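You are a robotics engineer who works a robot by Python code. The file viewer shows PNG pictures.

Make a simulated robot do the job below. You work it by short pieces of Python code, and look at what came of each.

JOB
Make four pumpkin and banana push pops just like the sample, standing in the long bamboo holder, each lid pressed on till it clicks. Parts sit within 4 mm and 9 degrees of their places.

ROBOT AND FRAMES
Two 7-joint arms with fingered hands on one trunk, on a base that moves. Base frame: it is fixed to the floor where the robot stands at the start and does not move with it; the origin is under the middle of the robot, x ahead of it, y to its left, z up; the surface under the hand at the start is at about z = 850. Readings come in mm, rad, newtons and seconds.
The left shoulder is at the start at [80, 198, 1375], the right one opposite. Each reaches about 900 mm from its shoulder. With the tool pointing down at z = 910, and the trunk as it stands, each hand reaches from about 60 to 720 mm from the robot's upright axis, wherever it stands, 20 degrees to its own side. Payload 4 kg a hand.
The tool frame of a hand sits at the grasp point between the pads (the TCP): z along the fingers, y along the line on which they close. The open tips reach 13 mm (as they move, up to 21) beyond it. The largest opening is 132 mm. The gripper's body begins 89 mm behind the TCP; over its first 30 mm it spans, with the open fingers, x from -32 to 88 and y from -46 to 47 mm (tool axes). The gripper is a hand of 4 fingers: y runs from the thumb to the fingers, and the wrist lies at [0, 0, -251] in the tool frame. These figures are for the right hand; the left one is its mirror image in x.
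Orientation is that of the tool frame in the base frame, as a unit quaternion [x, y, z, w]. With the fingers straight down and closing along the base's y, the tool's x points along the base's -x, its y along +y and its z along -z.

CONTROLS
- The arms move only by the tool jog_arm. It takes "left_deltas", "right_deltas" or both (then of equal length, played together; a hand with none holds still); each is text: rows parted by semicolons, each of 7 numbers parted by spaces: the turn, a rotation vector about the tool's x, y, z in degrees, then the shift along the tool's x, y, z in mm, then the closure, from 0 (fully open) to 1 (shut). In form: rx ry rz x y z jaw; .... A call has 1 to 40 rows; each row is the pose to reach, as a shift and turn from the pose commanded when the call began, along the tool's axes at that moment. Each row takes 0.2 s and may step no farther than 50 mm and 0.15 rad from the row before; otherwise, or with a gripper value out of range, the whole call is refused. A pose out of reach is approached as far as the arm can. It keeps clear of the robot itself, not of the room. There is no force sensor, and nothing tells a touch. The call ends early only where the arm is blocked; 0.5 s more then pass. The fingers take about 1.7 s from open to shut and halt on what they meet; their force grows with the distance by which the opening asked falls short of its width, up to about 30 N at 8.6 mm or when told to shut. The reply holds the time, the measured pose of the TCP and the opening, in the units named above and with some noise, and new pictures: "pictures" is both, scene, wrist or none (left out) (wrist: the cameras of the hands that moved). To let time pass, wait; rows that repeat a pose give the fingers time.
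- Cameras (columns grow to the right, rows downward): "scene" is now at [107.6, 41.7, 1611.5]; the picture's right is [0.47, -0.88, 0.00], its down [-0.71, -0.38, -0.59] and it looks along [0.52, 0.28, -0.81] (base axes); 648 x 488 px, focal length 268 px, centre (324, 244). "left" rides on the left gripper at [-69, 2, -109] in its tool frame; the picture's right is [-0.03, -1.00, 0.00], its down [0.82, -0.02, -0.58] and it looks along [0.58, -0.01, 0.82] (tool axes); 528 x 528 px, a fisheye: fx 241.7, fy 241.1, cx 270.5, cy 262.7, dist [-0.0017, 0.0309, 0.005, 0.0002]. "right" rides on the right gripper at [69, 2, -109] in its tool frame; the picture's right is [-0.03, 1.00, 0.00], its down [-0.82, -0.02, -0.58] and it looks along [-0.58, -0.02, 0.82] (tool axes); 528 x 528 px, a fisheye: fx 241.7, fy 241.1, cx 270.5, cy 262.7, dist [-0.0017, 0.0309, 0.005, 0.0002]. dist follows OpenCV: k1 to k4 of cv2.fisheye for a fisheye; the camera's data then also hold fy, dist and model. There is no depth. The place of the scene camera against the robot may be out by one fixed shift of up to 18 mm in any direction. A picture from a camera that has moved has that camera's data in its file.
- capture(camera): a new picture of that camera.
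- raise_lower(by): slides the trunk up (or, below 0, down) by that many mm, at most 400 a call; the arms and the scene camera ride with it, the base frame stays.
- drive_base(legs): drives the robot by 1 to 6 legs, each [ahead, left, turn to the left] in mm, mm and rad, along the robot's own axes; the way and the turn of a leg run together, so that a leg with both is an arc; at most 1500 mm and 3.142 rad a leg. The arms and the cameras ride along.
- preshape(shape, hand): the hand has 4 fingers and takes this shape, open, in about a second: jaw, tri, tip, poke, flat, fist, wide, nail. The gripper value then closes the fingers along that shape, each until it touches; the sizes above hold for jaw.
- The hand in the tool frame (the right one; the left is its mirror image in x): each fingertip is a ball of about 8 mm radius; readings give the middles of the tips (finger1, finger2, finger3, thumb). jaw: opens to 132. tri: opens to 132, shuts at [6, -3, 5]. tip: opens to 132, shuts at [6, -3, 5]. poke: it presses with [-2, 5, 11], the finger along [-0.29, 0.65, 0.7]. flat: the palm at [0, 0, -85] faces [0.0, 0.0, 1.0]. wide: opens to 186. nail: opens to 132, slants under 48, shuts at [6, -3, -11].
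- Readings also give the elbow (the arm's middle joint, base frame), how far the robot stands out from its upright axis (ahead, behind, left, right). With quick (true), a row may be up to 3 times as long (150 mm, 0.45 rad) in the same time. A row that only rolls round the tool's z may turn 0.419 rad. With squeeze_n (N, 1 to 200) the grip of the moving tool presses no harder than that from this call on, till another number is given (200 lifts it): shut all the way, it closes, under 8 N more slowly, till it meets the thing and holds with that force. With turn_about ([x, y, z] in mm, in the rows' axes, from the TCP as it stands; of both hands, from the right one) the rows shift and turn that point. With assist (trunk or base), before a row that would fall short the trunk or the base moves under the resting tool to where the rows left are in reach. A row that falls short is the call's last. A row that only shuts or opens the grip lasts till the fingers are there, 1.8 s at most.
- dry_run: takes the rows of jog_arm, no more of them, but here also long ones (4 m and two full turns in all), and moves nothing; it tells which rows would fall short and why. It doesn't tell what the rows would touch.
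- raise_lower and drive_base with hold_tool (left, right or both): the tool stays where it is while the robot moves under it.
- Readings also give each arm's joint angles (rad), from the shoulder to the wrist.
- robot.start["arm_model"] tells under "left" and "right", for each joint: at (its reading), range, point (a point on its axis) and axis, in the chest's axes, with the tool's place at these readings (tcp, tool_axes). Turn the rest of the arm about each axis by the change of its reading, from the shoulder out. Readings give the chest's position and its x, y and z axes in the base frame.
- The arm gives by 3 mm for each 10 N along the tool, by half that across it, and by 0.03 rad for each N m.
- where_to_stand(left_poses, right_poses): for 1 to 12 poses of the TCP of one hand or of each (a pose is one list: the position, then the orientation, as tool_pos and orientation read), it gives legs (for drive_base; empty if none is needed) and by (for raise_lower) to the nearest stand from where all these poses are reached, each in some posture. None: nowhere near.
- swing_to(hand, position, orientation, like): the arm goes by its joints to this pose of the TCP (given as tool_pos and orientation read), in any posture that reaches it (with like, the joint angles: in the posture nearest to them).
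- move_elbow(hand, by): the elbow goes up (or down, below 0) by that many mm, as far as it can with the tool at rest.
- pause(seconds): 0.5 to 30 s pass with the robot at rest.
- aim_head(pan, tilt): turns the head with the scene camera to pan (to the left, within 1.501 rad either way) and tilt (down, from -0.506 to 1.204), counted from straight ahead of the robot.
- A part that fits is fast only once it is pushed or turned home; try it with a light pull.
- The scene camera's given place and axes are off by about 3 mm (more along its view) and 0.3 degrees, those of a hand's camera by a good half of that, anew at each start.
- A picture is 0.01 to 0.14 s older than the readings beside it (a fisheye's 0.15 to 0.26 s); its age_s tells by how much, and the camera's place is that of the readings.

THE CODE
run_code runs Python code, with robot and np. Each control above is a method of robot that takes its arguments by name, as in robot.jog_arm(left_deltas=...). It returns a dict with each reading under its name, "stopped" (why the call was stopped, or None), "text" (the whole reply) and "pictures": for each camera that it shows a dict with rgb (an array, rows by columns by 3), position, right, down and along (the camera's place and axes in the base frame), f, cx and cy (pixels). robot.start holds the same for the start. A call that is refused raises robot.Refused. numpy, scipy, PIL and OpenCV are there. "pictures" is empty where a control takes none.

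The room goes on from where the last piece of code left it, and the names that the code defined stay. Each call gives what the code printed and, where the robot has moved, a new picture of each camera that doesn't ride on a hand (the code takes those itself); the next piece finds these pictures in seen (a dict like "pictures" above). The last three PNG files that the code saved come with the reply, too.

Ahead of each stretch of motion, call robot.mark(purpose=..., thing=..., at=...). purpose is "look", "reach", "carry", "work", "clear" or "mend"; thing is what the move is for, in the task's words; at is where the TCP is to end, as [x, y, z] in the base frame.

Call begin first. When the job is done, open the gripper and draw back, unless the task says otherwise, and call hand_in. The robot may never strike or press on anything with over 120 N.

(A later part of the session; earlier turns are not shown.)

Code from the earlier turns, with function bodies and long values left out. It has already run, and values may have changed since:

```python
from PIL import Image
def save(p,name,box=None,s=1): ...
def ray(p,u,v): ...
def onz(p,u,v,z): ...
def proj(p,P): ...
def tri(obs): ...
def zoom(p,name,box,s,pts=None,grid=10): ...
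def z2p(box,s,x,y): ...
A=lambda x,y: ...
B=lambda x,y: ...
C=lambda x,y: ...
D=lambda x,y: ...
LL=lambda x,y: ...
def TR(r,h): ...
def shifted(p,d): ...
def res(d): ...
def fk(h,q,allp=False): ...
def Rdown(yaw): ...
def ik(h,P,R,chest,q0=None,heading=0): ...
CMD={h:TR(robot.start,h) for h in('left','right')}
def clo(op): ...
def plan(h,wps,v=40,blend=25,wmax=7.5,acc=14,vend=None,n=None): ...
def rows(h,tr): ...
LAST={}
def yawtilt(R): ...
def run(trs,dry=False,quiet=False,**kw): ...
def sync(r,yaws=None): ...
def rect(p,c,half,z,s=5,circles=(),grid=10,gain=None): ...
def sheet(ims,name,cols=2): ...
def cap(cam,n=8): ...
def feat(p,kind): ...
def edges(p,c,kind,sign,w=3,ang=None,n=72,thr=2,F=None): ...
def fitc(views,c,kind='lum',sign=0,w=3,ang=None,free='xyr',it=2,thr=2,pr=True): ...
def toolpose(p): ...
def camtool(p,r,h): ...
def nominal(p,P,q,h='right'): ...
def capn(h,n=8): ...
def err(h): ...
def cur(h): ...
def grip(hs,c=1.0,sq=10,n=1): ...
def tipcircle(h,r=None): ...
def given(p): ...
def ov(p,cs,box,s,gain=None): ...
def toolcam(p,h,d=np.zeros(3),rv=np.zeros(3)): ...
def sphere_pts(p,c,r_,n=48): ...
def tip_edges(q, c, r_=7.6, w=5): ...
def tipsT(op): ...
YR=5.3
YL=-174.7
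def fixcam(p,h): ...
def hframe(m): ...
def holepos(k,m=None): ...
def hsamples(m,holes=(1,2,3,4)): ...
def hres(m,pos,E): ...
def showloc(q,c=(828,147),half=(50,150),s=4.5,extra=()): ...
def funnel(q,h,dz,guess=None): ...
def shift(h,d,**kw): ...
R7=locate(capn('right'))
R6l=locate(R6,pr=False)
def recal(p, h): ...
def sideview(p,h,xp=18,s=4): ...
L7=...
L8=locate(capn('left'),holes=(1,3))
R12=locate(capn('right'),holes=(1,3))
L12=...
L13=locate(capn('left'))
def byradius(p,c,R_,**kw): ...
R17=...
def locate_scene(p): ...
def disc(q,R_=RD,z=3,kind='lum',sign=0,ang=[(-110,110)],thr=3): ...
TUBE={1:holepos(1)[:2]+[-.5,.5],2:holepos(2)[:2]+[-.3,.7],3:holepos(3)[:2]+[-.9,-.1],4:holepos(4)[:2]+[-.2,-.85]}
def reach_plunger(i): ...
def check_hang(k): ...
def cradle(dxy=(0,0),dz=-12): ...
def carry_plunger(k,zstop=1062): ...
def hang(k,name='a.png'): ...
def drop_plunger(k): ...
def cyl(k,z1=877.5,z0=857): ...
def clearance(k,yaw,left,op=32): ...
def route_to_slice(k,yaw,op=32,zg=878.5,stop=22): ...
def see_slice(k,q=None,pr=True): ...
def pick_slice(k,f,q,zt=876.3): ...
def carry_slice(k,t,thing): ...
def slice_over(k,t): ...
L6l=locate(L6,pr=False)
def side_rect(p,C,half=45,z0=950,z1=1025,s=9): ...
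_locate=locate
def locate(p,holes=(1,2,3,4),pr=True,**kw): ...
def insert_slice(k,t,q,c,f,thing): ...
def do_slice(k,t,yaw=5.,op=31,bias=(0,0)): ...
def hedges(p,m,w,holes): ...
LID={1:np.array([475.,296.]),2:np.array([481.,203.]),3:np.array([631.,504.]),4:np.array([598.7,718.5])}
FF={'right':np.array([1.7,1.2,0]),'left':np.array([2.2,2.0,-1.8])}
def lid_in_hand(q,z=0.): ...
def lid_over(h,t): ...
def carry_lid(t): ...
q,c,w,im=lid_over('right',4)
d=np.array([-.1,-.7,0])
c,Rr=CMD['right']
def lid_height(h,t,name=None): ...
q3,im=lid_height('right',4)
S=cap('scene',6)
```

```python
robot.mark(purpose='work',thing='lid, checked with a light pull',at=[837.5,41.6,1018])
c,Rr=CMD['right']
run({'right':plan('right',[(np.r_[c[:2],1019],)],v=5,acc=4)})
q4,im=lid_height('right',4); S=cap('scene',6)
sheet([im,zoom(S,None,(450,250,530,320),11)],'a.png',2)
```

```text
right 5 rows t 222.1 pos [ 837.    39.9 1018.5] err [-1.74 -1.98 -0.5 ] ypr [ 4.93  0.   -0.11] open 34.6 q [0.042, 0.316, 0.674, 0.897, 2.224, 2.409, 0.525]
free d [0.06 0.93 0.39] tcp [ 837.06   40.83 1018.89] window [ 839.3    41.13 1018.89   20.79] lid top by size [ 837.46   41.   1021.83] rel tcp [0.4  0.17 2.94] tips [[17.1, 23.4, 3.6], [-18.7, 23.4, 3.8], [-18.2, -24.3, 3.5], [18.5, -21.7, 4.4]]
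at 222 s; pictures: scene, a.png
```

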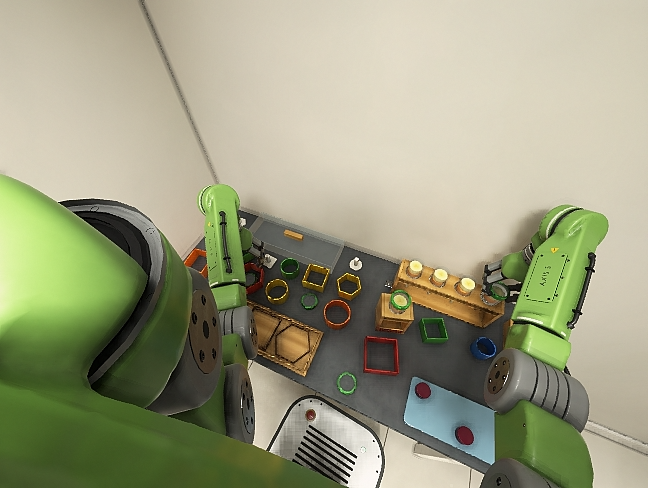

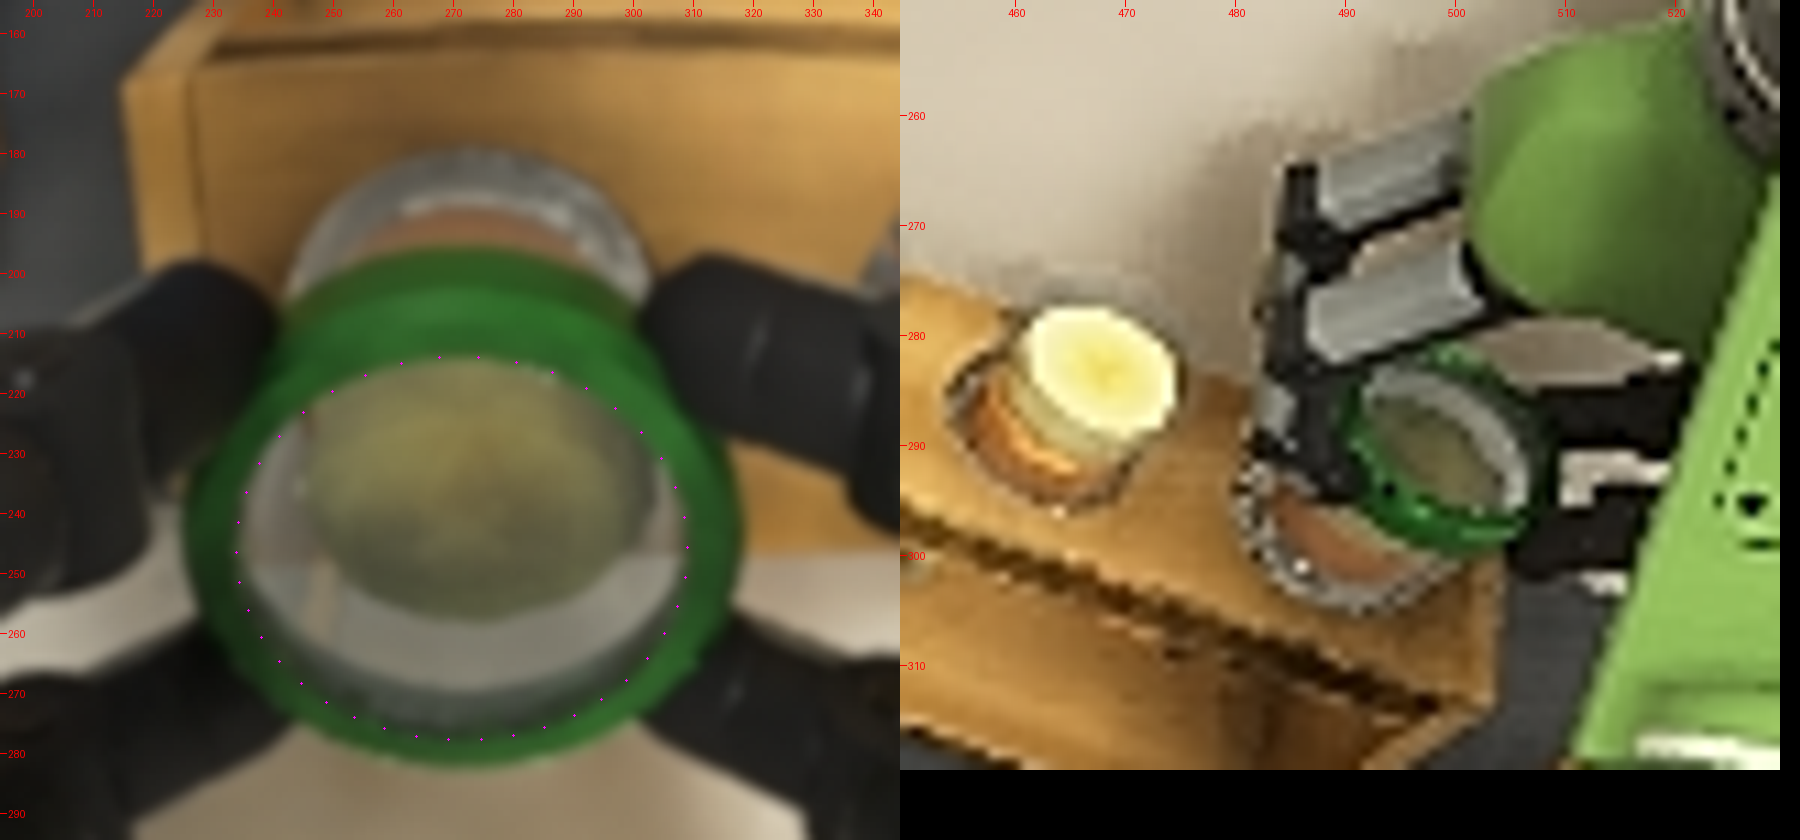

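```python
c,Rr=CMD['right']
robot.mark(purpose='clear',thing='finished push pop',at=[837.5,41.6,1011])
run({'right':plan('right',[(np.r_[c[:2]+[.3,.5],1011.2],)],v=5,acc=4)})
run({'right':[(CMD['right'][0],CMD['right'][1],clo(46))]})
q5=locate(capn('right')); w=fitc([q5],(*TUBE[4],1013.5,20.3),'green',1,w=2.5); print(w[:2]-TUBE[4],byradius(q5,w,20.25,kind='green',sign=1,w=2))
vs={'L6':L6l,'L7':L7,'L8':L8,'L12':L12,'L13':L13,'R6':R6l,'R7':R7,'R17':R17,'R12':R12}
for n,p in vs.items(): print(n,proj(p,[694,257,1013]),p['position'])
sheet([ov(q5,[w],(195,155,345,295),6)]+[rect(p,(694,257),36,1013,6) for p in(L6l,L12,L7,R17,R6l)],'a.png',3)
```

```text
right 3 rows t 223.2 pos [ 838.5   39.8 1011.6] err [-0.54 -2.58  0.4 ] ypr [ 4.93 -0.1  -0.23] open 34.5 q [0.042, 0.318, 0.651, 0.904, 2.241, 2.382, 0.545]
right 1 rows t 224.7 pos [ 838.3   39.9 1011.5] err [-0.74 -2.48  0.3 ] ypr [ 4.93  0.12 -0.22] open 45.4 q [0.04, 0.321, 0.649, 0.901, 2.239, 2.384, 0.546]
locate d [-1.76  0.68 -0.19] (free [-1.73  0.73 -0.29] ) n 241 mad 0.15
fit [ 837.12   41.86 1013.5    20.35] n 72 mad 0.09
[-0.37  0.24] [ 836.78   41.83 1014.04]
L6 [154.24 103.35] [ 697.76  336.58 1179.08]
L7 [445.87  39.12] [ 755.05  175.56 1134.86]
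L8 [478.63  24.11] [ 756.92  176.13 1112.09]
L12 [310.74  -2.48] [ 754.65  246.25 1137.46]
L13 [319.62 -24.26] [ 752.29  246.36 1112.98]
R6 [541.99 149.31] [ 722.37   35.1  1156.98]
R7 [573.51  96.75] [ 767.25   39.07 1143.34]
R17 [491.27 103.18] [ 755.66   37.42 1226.73]
R12 [519.59  64.96] [ 761.94  107.65 1143.42]
at 225 s; pictures: scene
```

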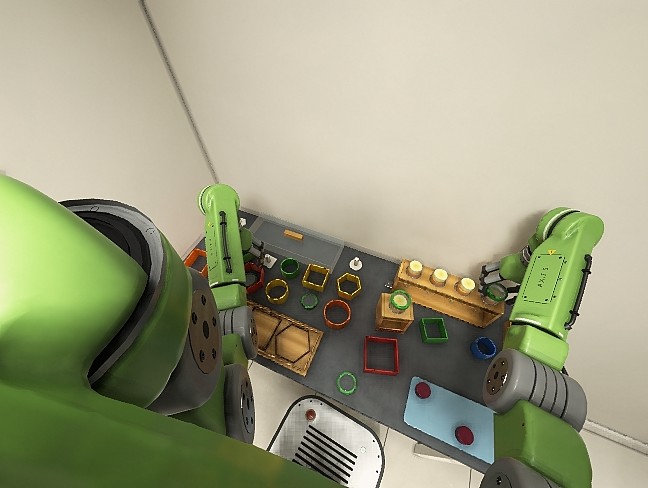

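View /workdir/runs/start0/a.png

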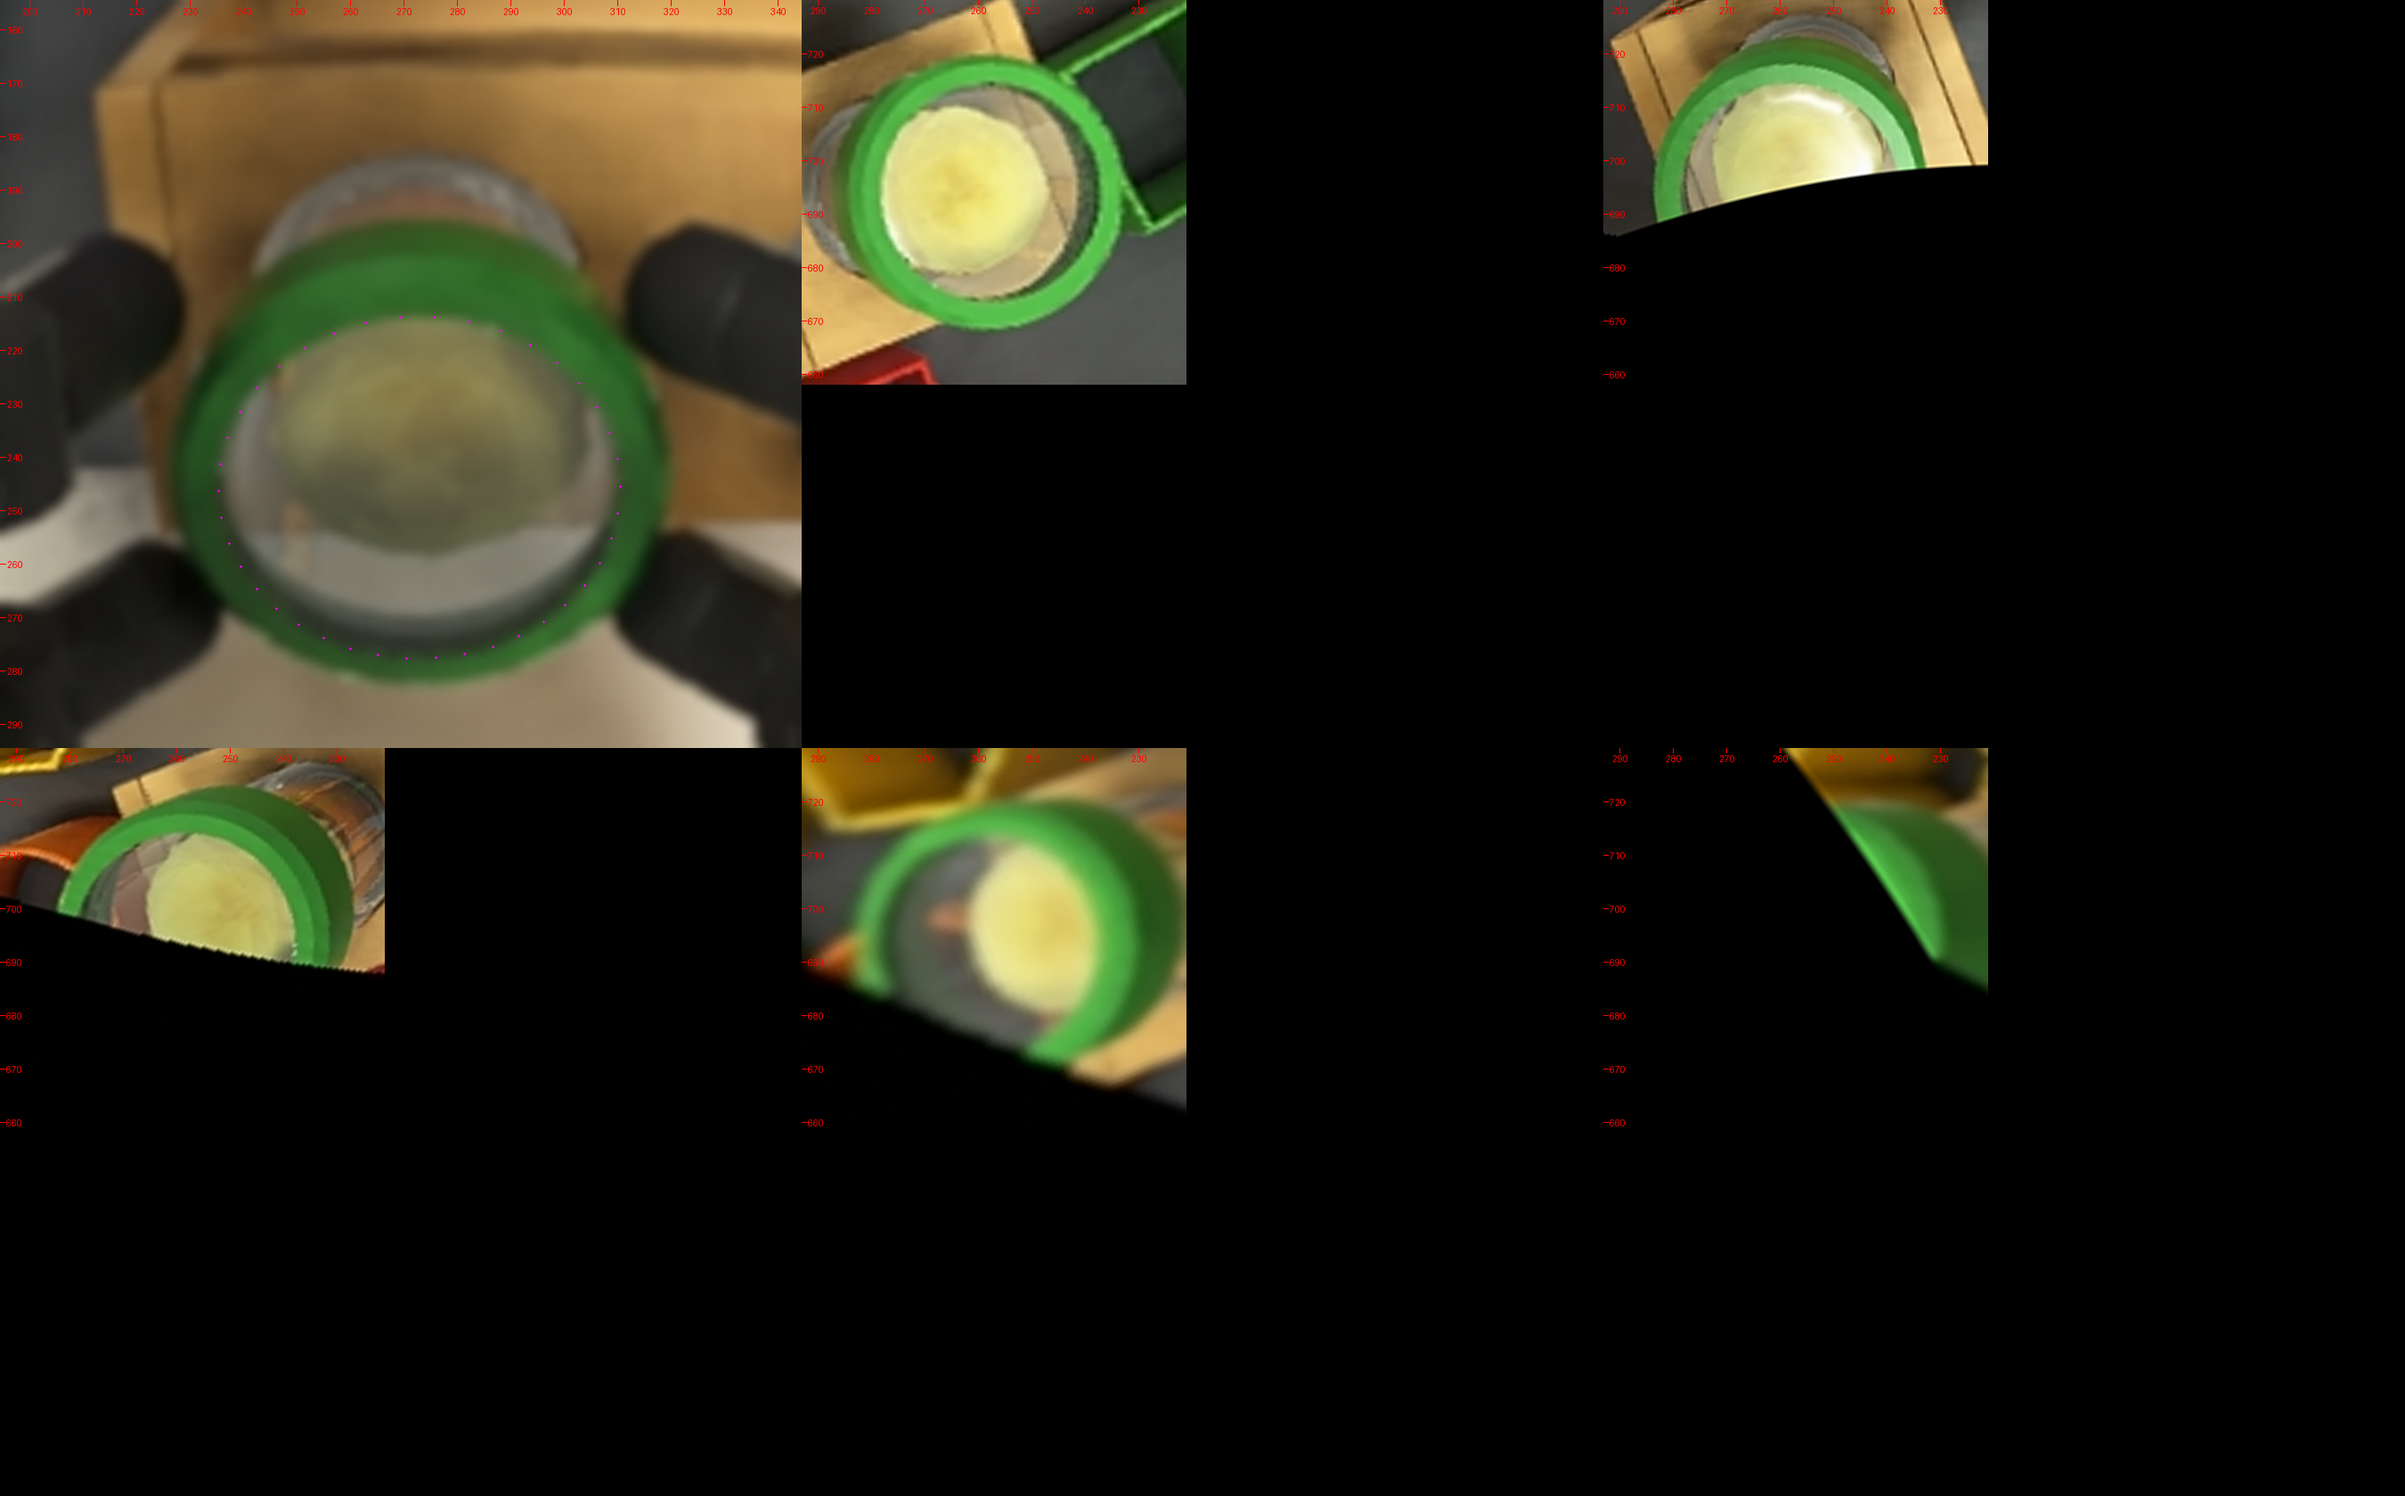

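```python
S=cap('scene'); save(S,'a.png',s=2)
Lq=capn('left'); save(Lq,'b.png',s=2)
Rq=capn('right'); save(Rq,'c.png',s=2)
```

```text
at 225 s; pictures: a.png, b.png, c.png
```

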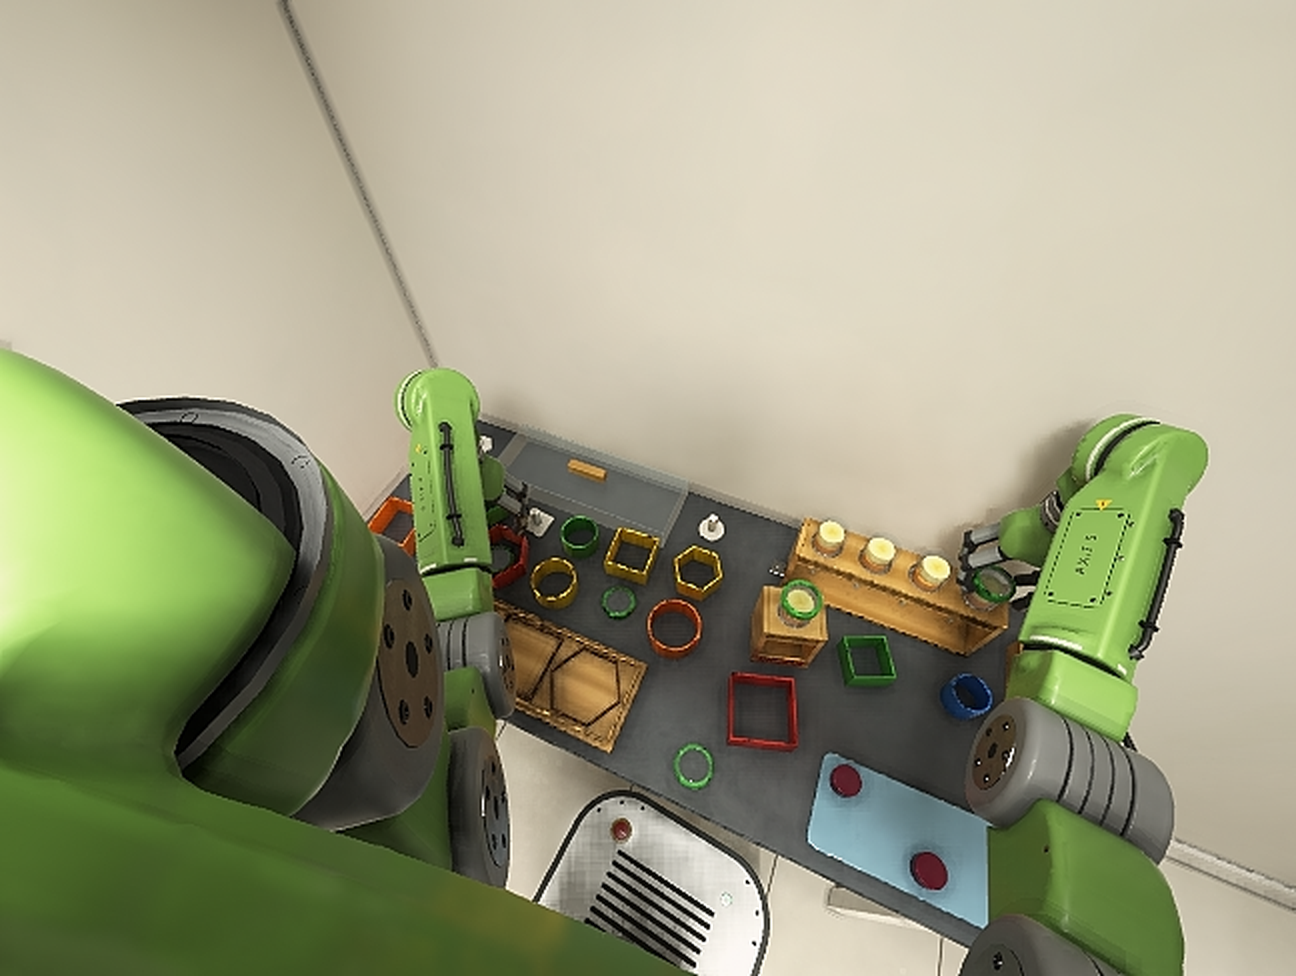

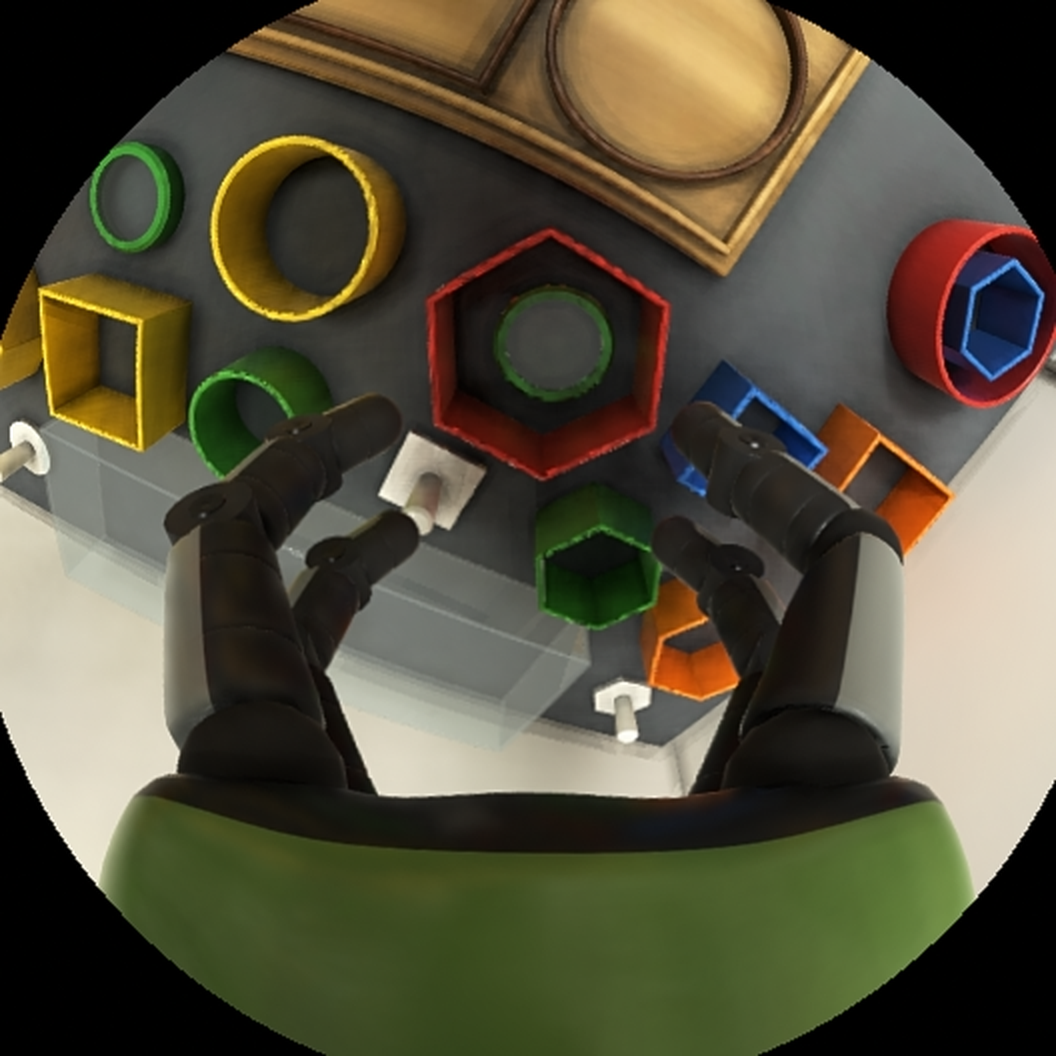

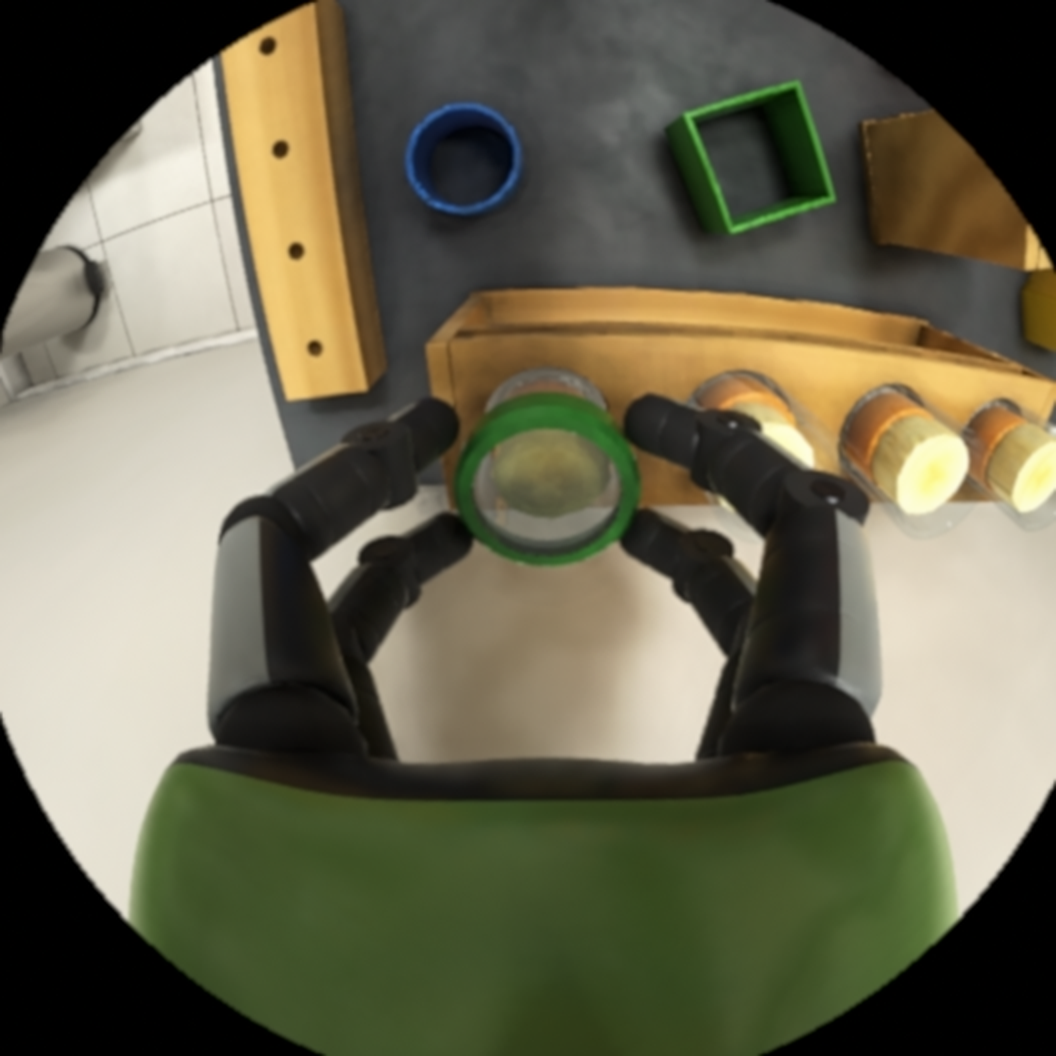

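```python
a=rect(Lq,(560,720),(170,190),850,s=3,grid=20); a.save('a.png')
b=rect(Lq,(560,720),(170,190),892,s=3,grid=20); b.save('b.png')
c=rect(S,(600,500),(200,420),850,s=1.8,grid=50); c.save('c.png')
```

```text
at 225 s; pictures: a.png, b.png, c.png
```

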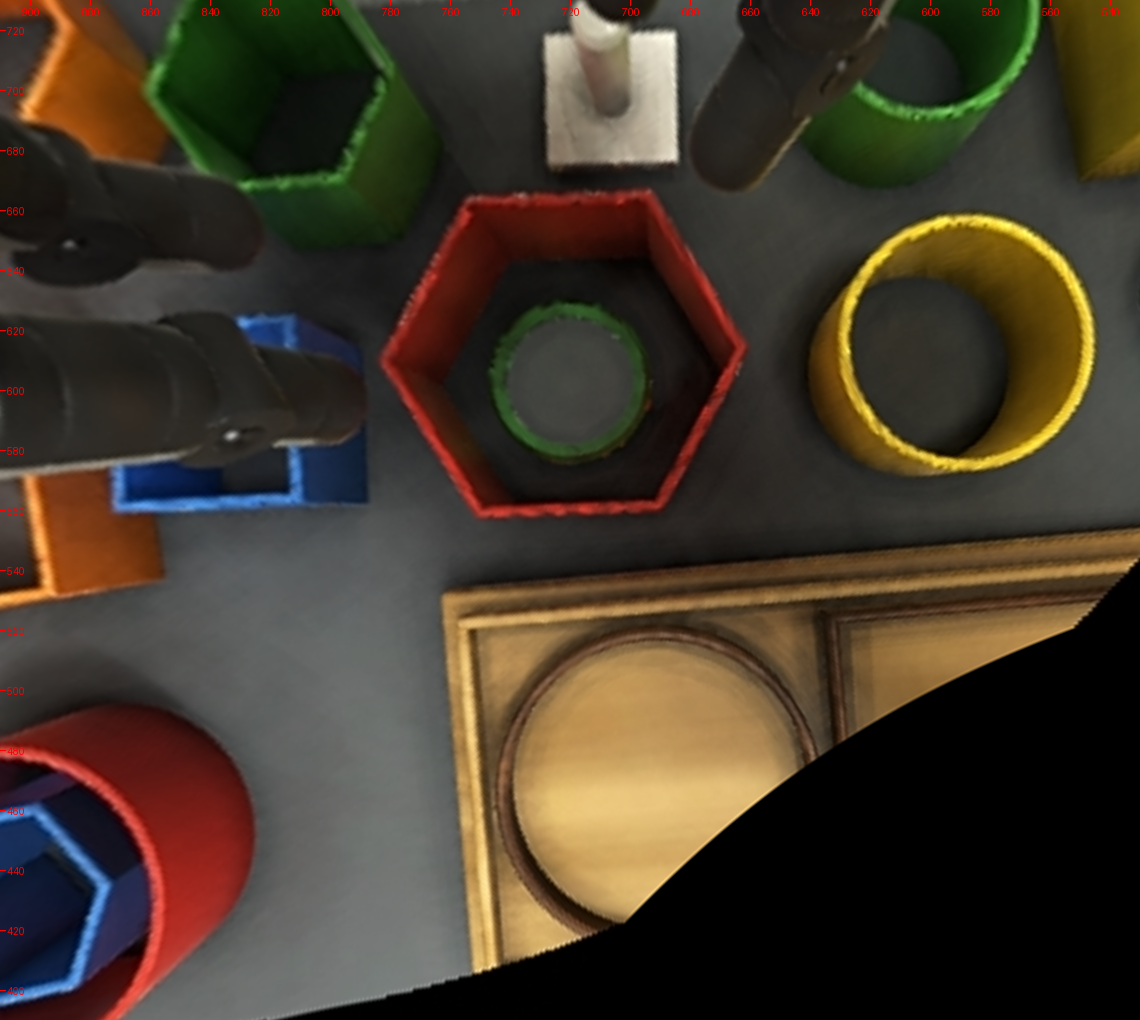

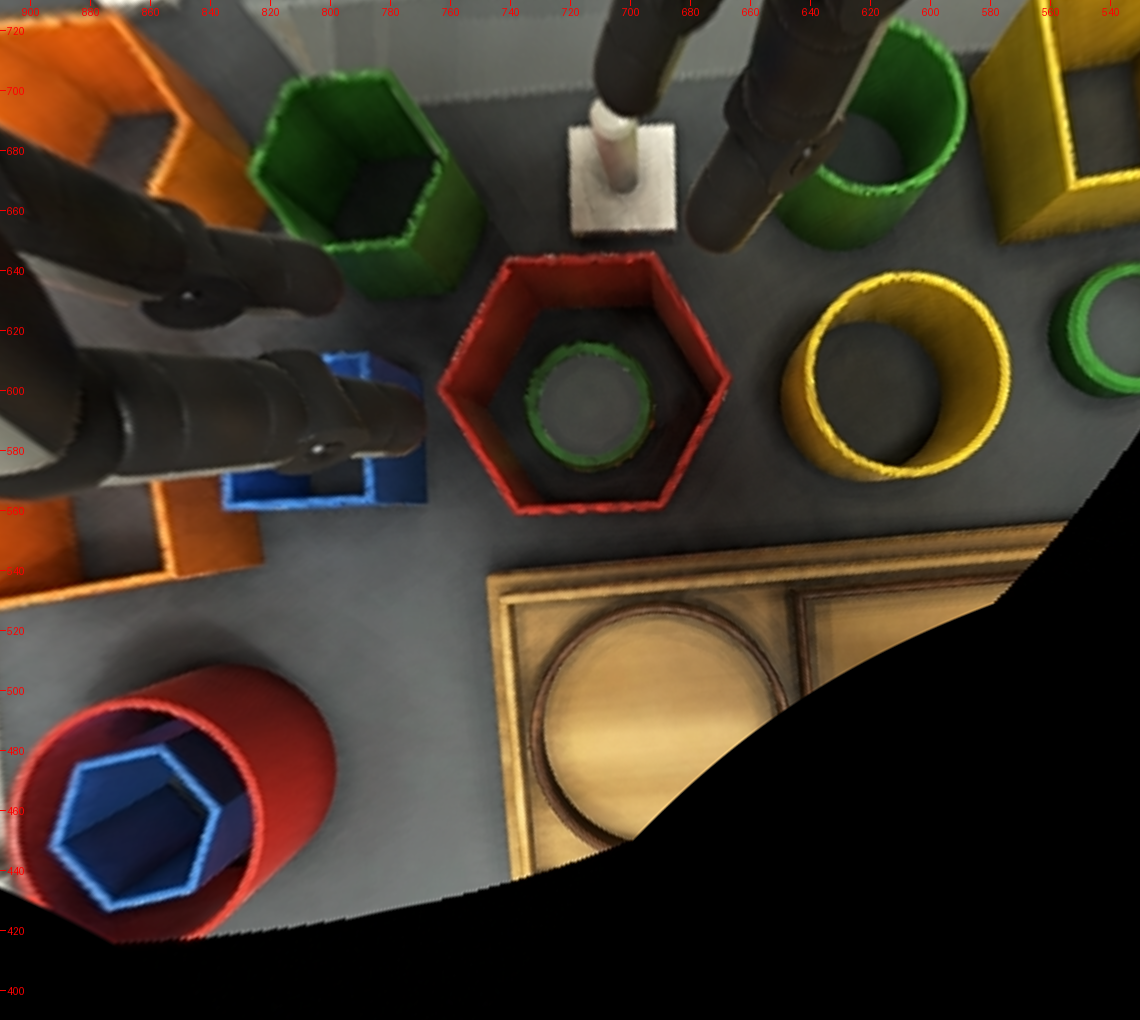

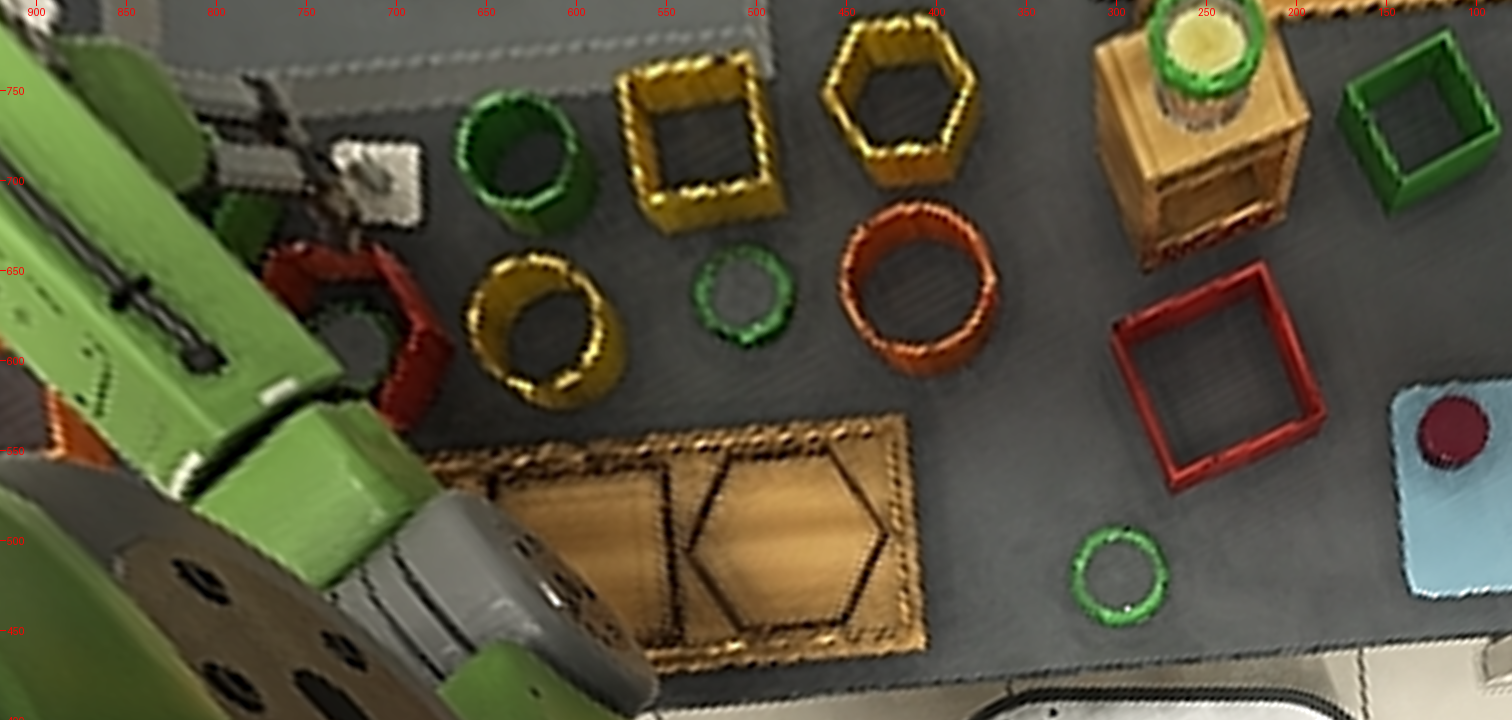

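```python
c=CMD['left'][0]
for name,P in [('circle bay',(478,692)),('square bay',(492,595)),('hex bay',(505,483)),('lid3',(610,509))]:
    for yaw in (-148,-90):
        tr=plan('left',[((601,715,945),Rdown(yaw),clo(100)),((601,715,890),),((601,715,945),),((*P,945),),((*P,900),)],v=45,blend=0,acc=40)
        print(name,yaw); run({'left':tr},dry=True)
c=CMD['right'][0]
H=np.r_[LID[1]+[1.6,1.6],890]
tr=plan('right',[(c+[0,0,34],),((590,165,1000),None,clo(50)),((H[0],H[1],945),Rdown(5)),(H,)],v=[16,42,40,18],blend=[14,70,30])
run({'right':tr},dry=True)
print(LAST['left_joint angles'],robot.start['arm_model']['left'])
```

```text
circle bay -148
9 rows every row is in reach
left fingertips at the last pose, as now bent (base frame): [[485.0, 645.0, 896.0], [515.0, 665.0, 896.0], [471.0, 736.0, 896.0], [440.0, 718.0, 896.0]]
circle bay -90
16 rows every row is in reach
left fingertips at the last pose, as now bent (base frame): [[521.0, 673.0, 896.0], [520.0, 709.0, 896.0], [436.0, 709.0, 896.0], [435.0, 673.0, 896.0]]
square bay -148
10 rows every row is in reach
left fingertips at the last pose, as now bent (base frame): [[499.0, 548.0, 896.0], [529.0, 568.0, 896.0], [485.0, 639.0, 896.0], [454.0, 621.0, 896.0]]
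square bay -90
16 rows every row is in reach
left fingertips at the last pose, as now bent (base frame): [[535.0, 576.0, 896.0], [534.0, 612.0, 896.0], [450.0, 612.0, 896.0], [449.0, 576.0, 896.0]]
hex bay -148
12 rows left hand would fall short: row 11, 12 (row 11: the arm would meet the robot's body; short by 21.0 mm and 0.0 rad; the last pose is in reach with the trunk moved by -50.0 mm; with assist the robot looks for a place from which the rows are in reach)
left fingertips at the last pose, as now bent (base frame): [[512.0, 436.0, 896.0], [542.0, 456.0, 896.0], [498.0, 527.0, 896.0], [467.0, 509.0, 896.0]]
hex bay -90
18 rows left hand would fall short: row 17, 18 (row 17: the arm would meet the robot's body; short by 20.0 mm and 0.0 rad; the last pose is in reach with the trunk moved by -50.0 mm; with assist the robot looks for a place from which the rows are in reach)
left fingertips at the last pose, as now bent (base frame): [[548.0, 464.0, 896.0], [547.0, 500.0, 896.0], [463.0, 500.0, 896.0], [462.0, 464.0, 896.0]]
lid3 -148
11 rows every row is in reach
left fingertips at the last pose, as now bent (base frame): [[617.0, 462.0, 896.0], [647.0, 481.0, 896.0], [603.0, 553.0, 896.0], [572.0, 535.0, 896.0]]
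lid3 -90
17 rows every row is in reach
left fingertips at the last pose, as now bent (base frame): [[653.0, 490.0, 896.0], [652.0, 526.0, 896.0], [568.0, 526.0, 896.0], [567.0, 490.0, 896.0]]
19 rows every row is in reach
right fingertips at the last pose, as now bent (base frame): [[455.0, 324.0, 885.0], [490.0, 327.0, 885.0], [496.0, 267.0, 885.0], [459.0, 263.0, 885.0]]
[0.735, -0.234, 0.902, 1.182, 0.873, -2.344, -0.878] {'at': [0.60179, -0.71227, 1.56643, 1.08036, 0.98978, -2.50699, 1.95843], 'range': [[-1.8675, 1.8675], [-1.15192, 2.16421], [-0.45379, 1.65806], [0.03491, 2.56563], [-2.86234, 2.86234], [-2.86234, 2.86234], [-3.00197, 3.00197]], 'point': [[76.4, 195.7, 100.6], [76.6, 195.8, 0.6], [-13.5, 133.8, -126.8], [110.6, 219.0, -209.6], [196.4, 277.9, -208.2], [356.0, 387.6, -133.9], [356.3, 387.8, -203.9]], 'axis': [[-0.0024, -0.0013, 1.0], [0.5661, -0.8243, 0.0003], [0.5661, -0.8243, 0.0003], [0.5661, -0.8243, 0.0003], [-0.7695, -0.5286, -0.3584], [-0.3297, -0.8029, 0.4966], [-0.0043, -0.0027, 1.0]], 'slides': [False, False, False, False, False, False, False], 'tcp': [357.1, 388.3, -385.2], 'tool_axes': [[-1.0, 0.0004, -0.0042], [0.0004, 1.0, 0.0026], [0.0043, 0.0027, -1.0]]}
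at 225 s; pictures: scene
```

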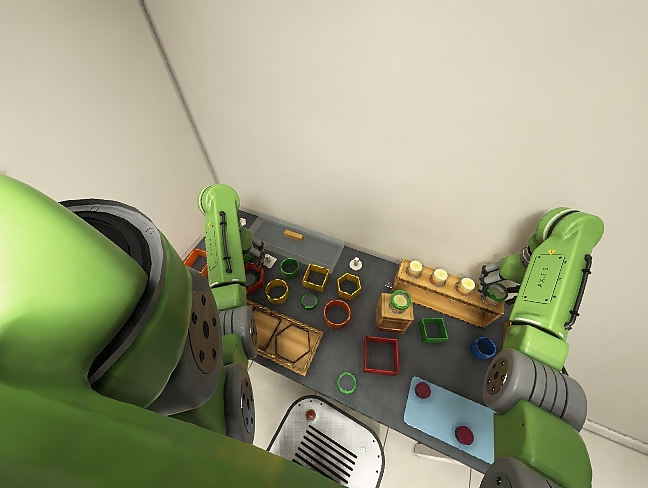

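```python
robot.mark(purpose='reach',thing='second lid',at=[H[0],H[1],864])
run({'right':tr})
q=capn('right'); R20=q
w=fitc([q],(*LID[1],863.5,20.3),'green',1,w=3)
print(w,q['tcp'],CMD['right'][0],tipcircle('right'))
sheet([Image.fromarray(q['rgb']).resize((1056,1056)),ov(q,[w],(195,130,345,280),7)],'a.png')
```

```text
right 19 rows t 229.6 pos [476.8 296.2 890.2] err [ 0.2 -1.4  0.2] ypr [ 4.93  0.12 -0.22] open 48.5 q [-0.991, -0.346, 0.328, 1.82, 2.318, 2.271, 1.655]
fit [478.59 296.49 863.5   20.26] n 72 mad 0.04
[478.59 296.49 863.5   20.26] [476.8 296.2 890.2] [476.6 297.6 890. ] (array([ 0.37, -0.24, 37.48]), array([-0.4 ,  0.4 , -0.4 ,  0.39]))
at 230 s; pictures: scene
```

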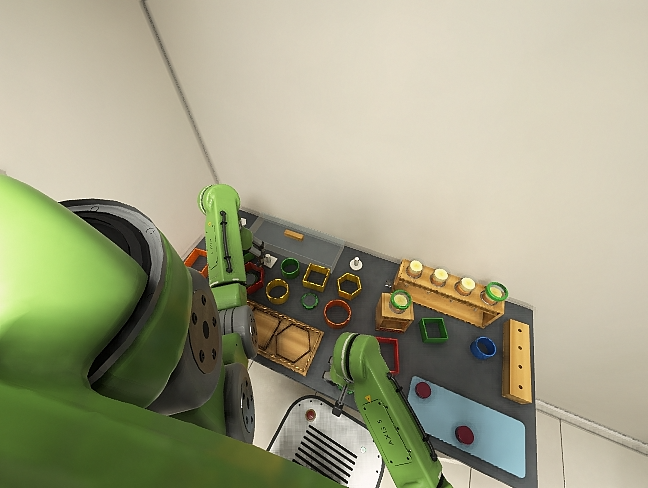

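View /workdir/runs/start0/a.png

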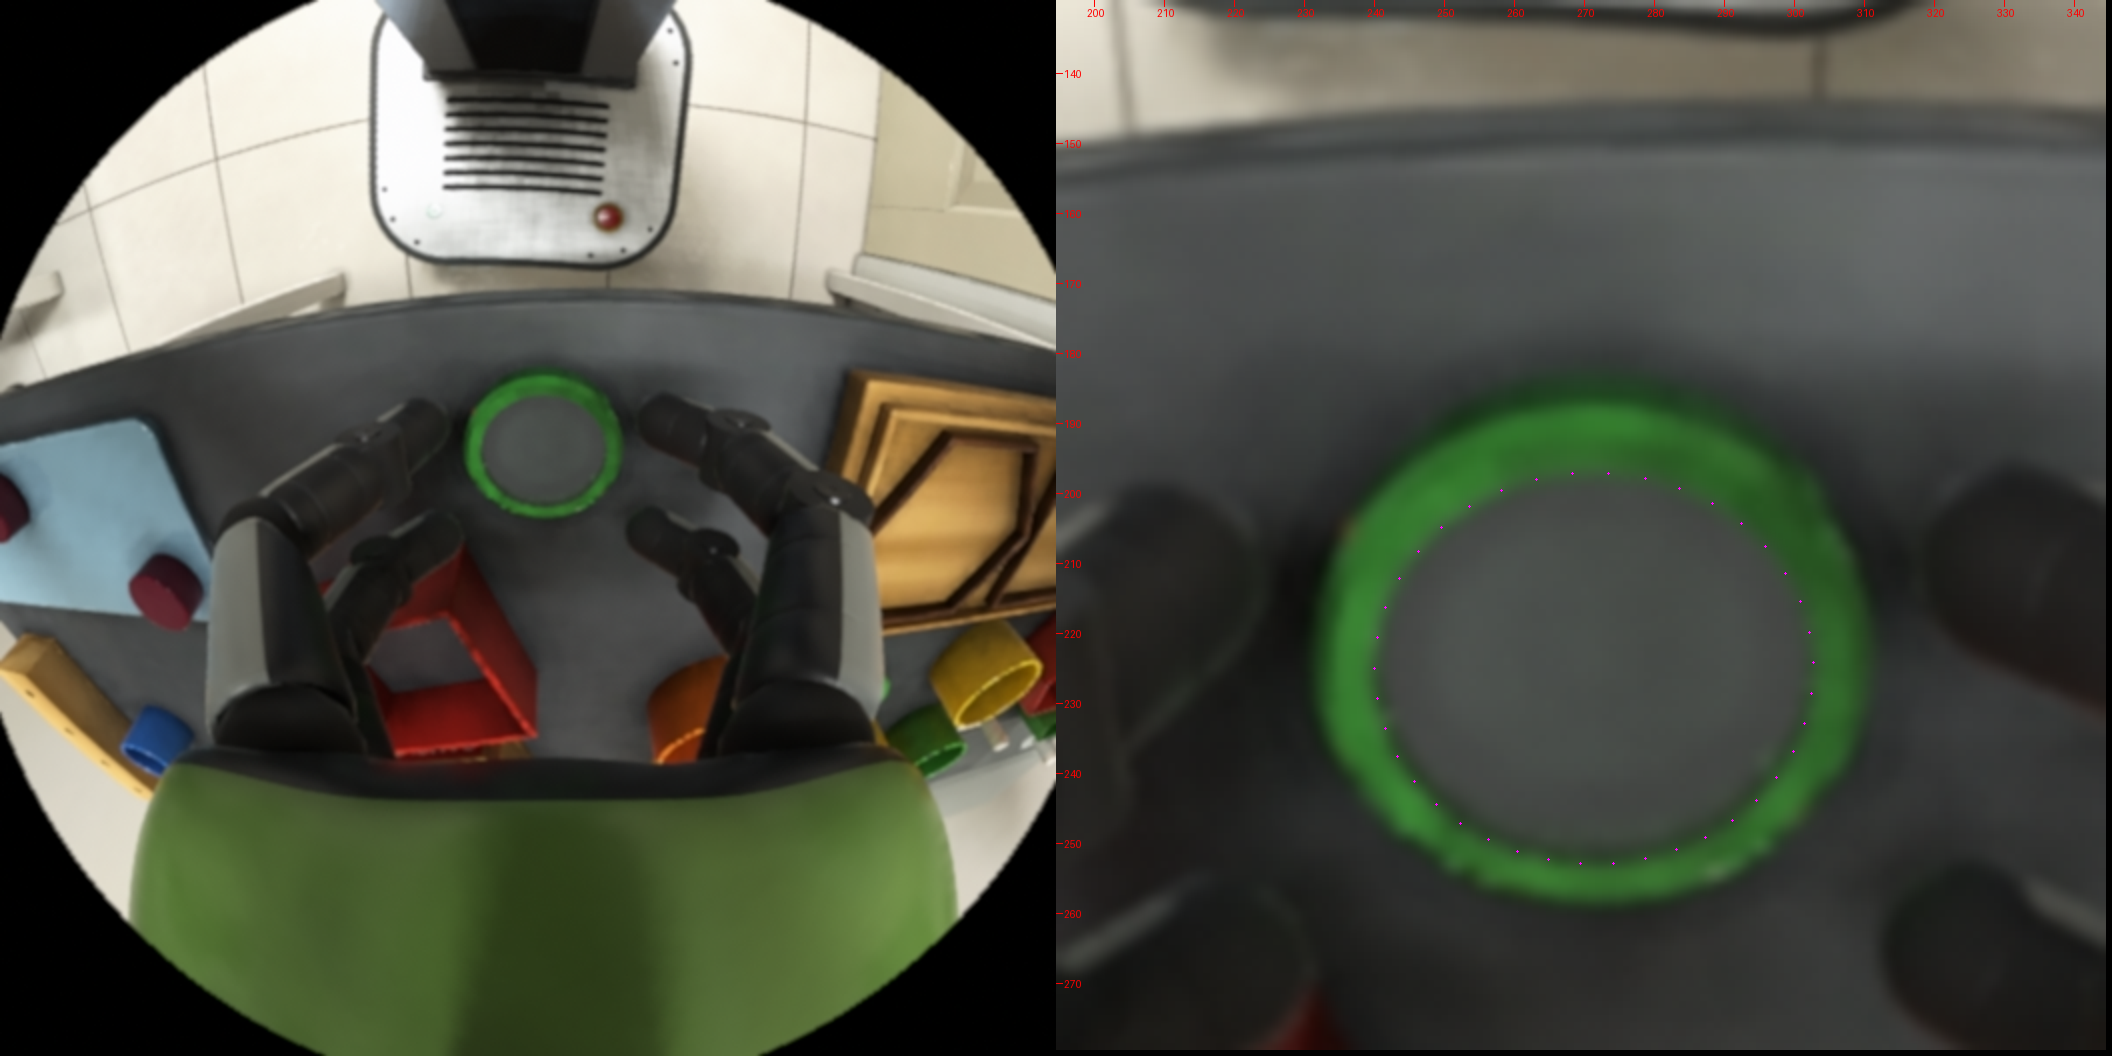

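```python
T=np.r_[w[:2]+(CMD['right'][0]-q['tcp'])[:2]*.8+[0.2,0.1],863.5]
robot.mark(purpose='reach',thing='second lid',at=list(T))
tr=plan('right',[(T,)],v=10,acc=7)
tr+= [(tr[-1][0],tr[-1][1],clo(20))]
run({'right':tr},squeeze_n=15)
q=capn('right'); c,w=lid_in_hand(q); print(c,w,tipcircle('right'),LAST['right_fingertips'])
ov(q,[w],(195,155,345,295),6).save('a.png')
```

```text
right 6 rows t 232.8 pos [476.6 296.6 863.3] err [-2.03 -1.11 -0.2 ] ypr [ 4.93  0.12 -0.22] open 35.7 q [-0.988, -0.316, 0.267, 1.777, 2.396, 2.147, 1.73]
[476.02 295.9  863.3 ] [475.85 296.77 863.3   20.26] (array([ 0.64, -0.65, 31.11]), array([ 0.2 , -0.2 ,  0.2 , -0.19])) [[18.6, 25.0, 4.4], [-18.0, 24.0, 4.7], [-18.4, -25.5, 5.2], [19.3, -25.3, 4.6]]
at 233 s; pictures: scene, a.png
```

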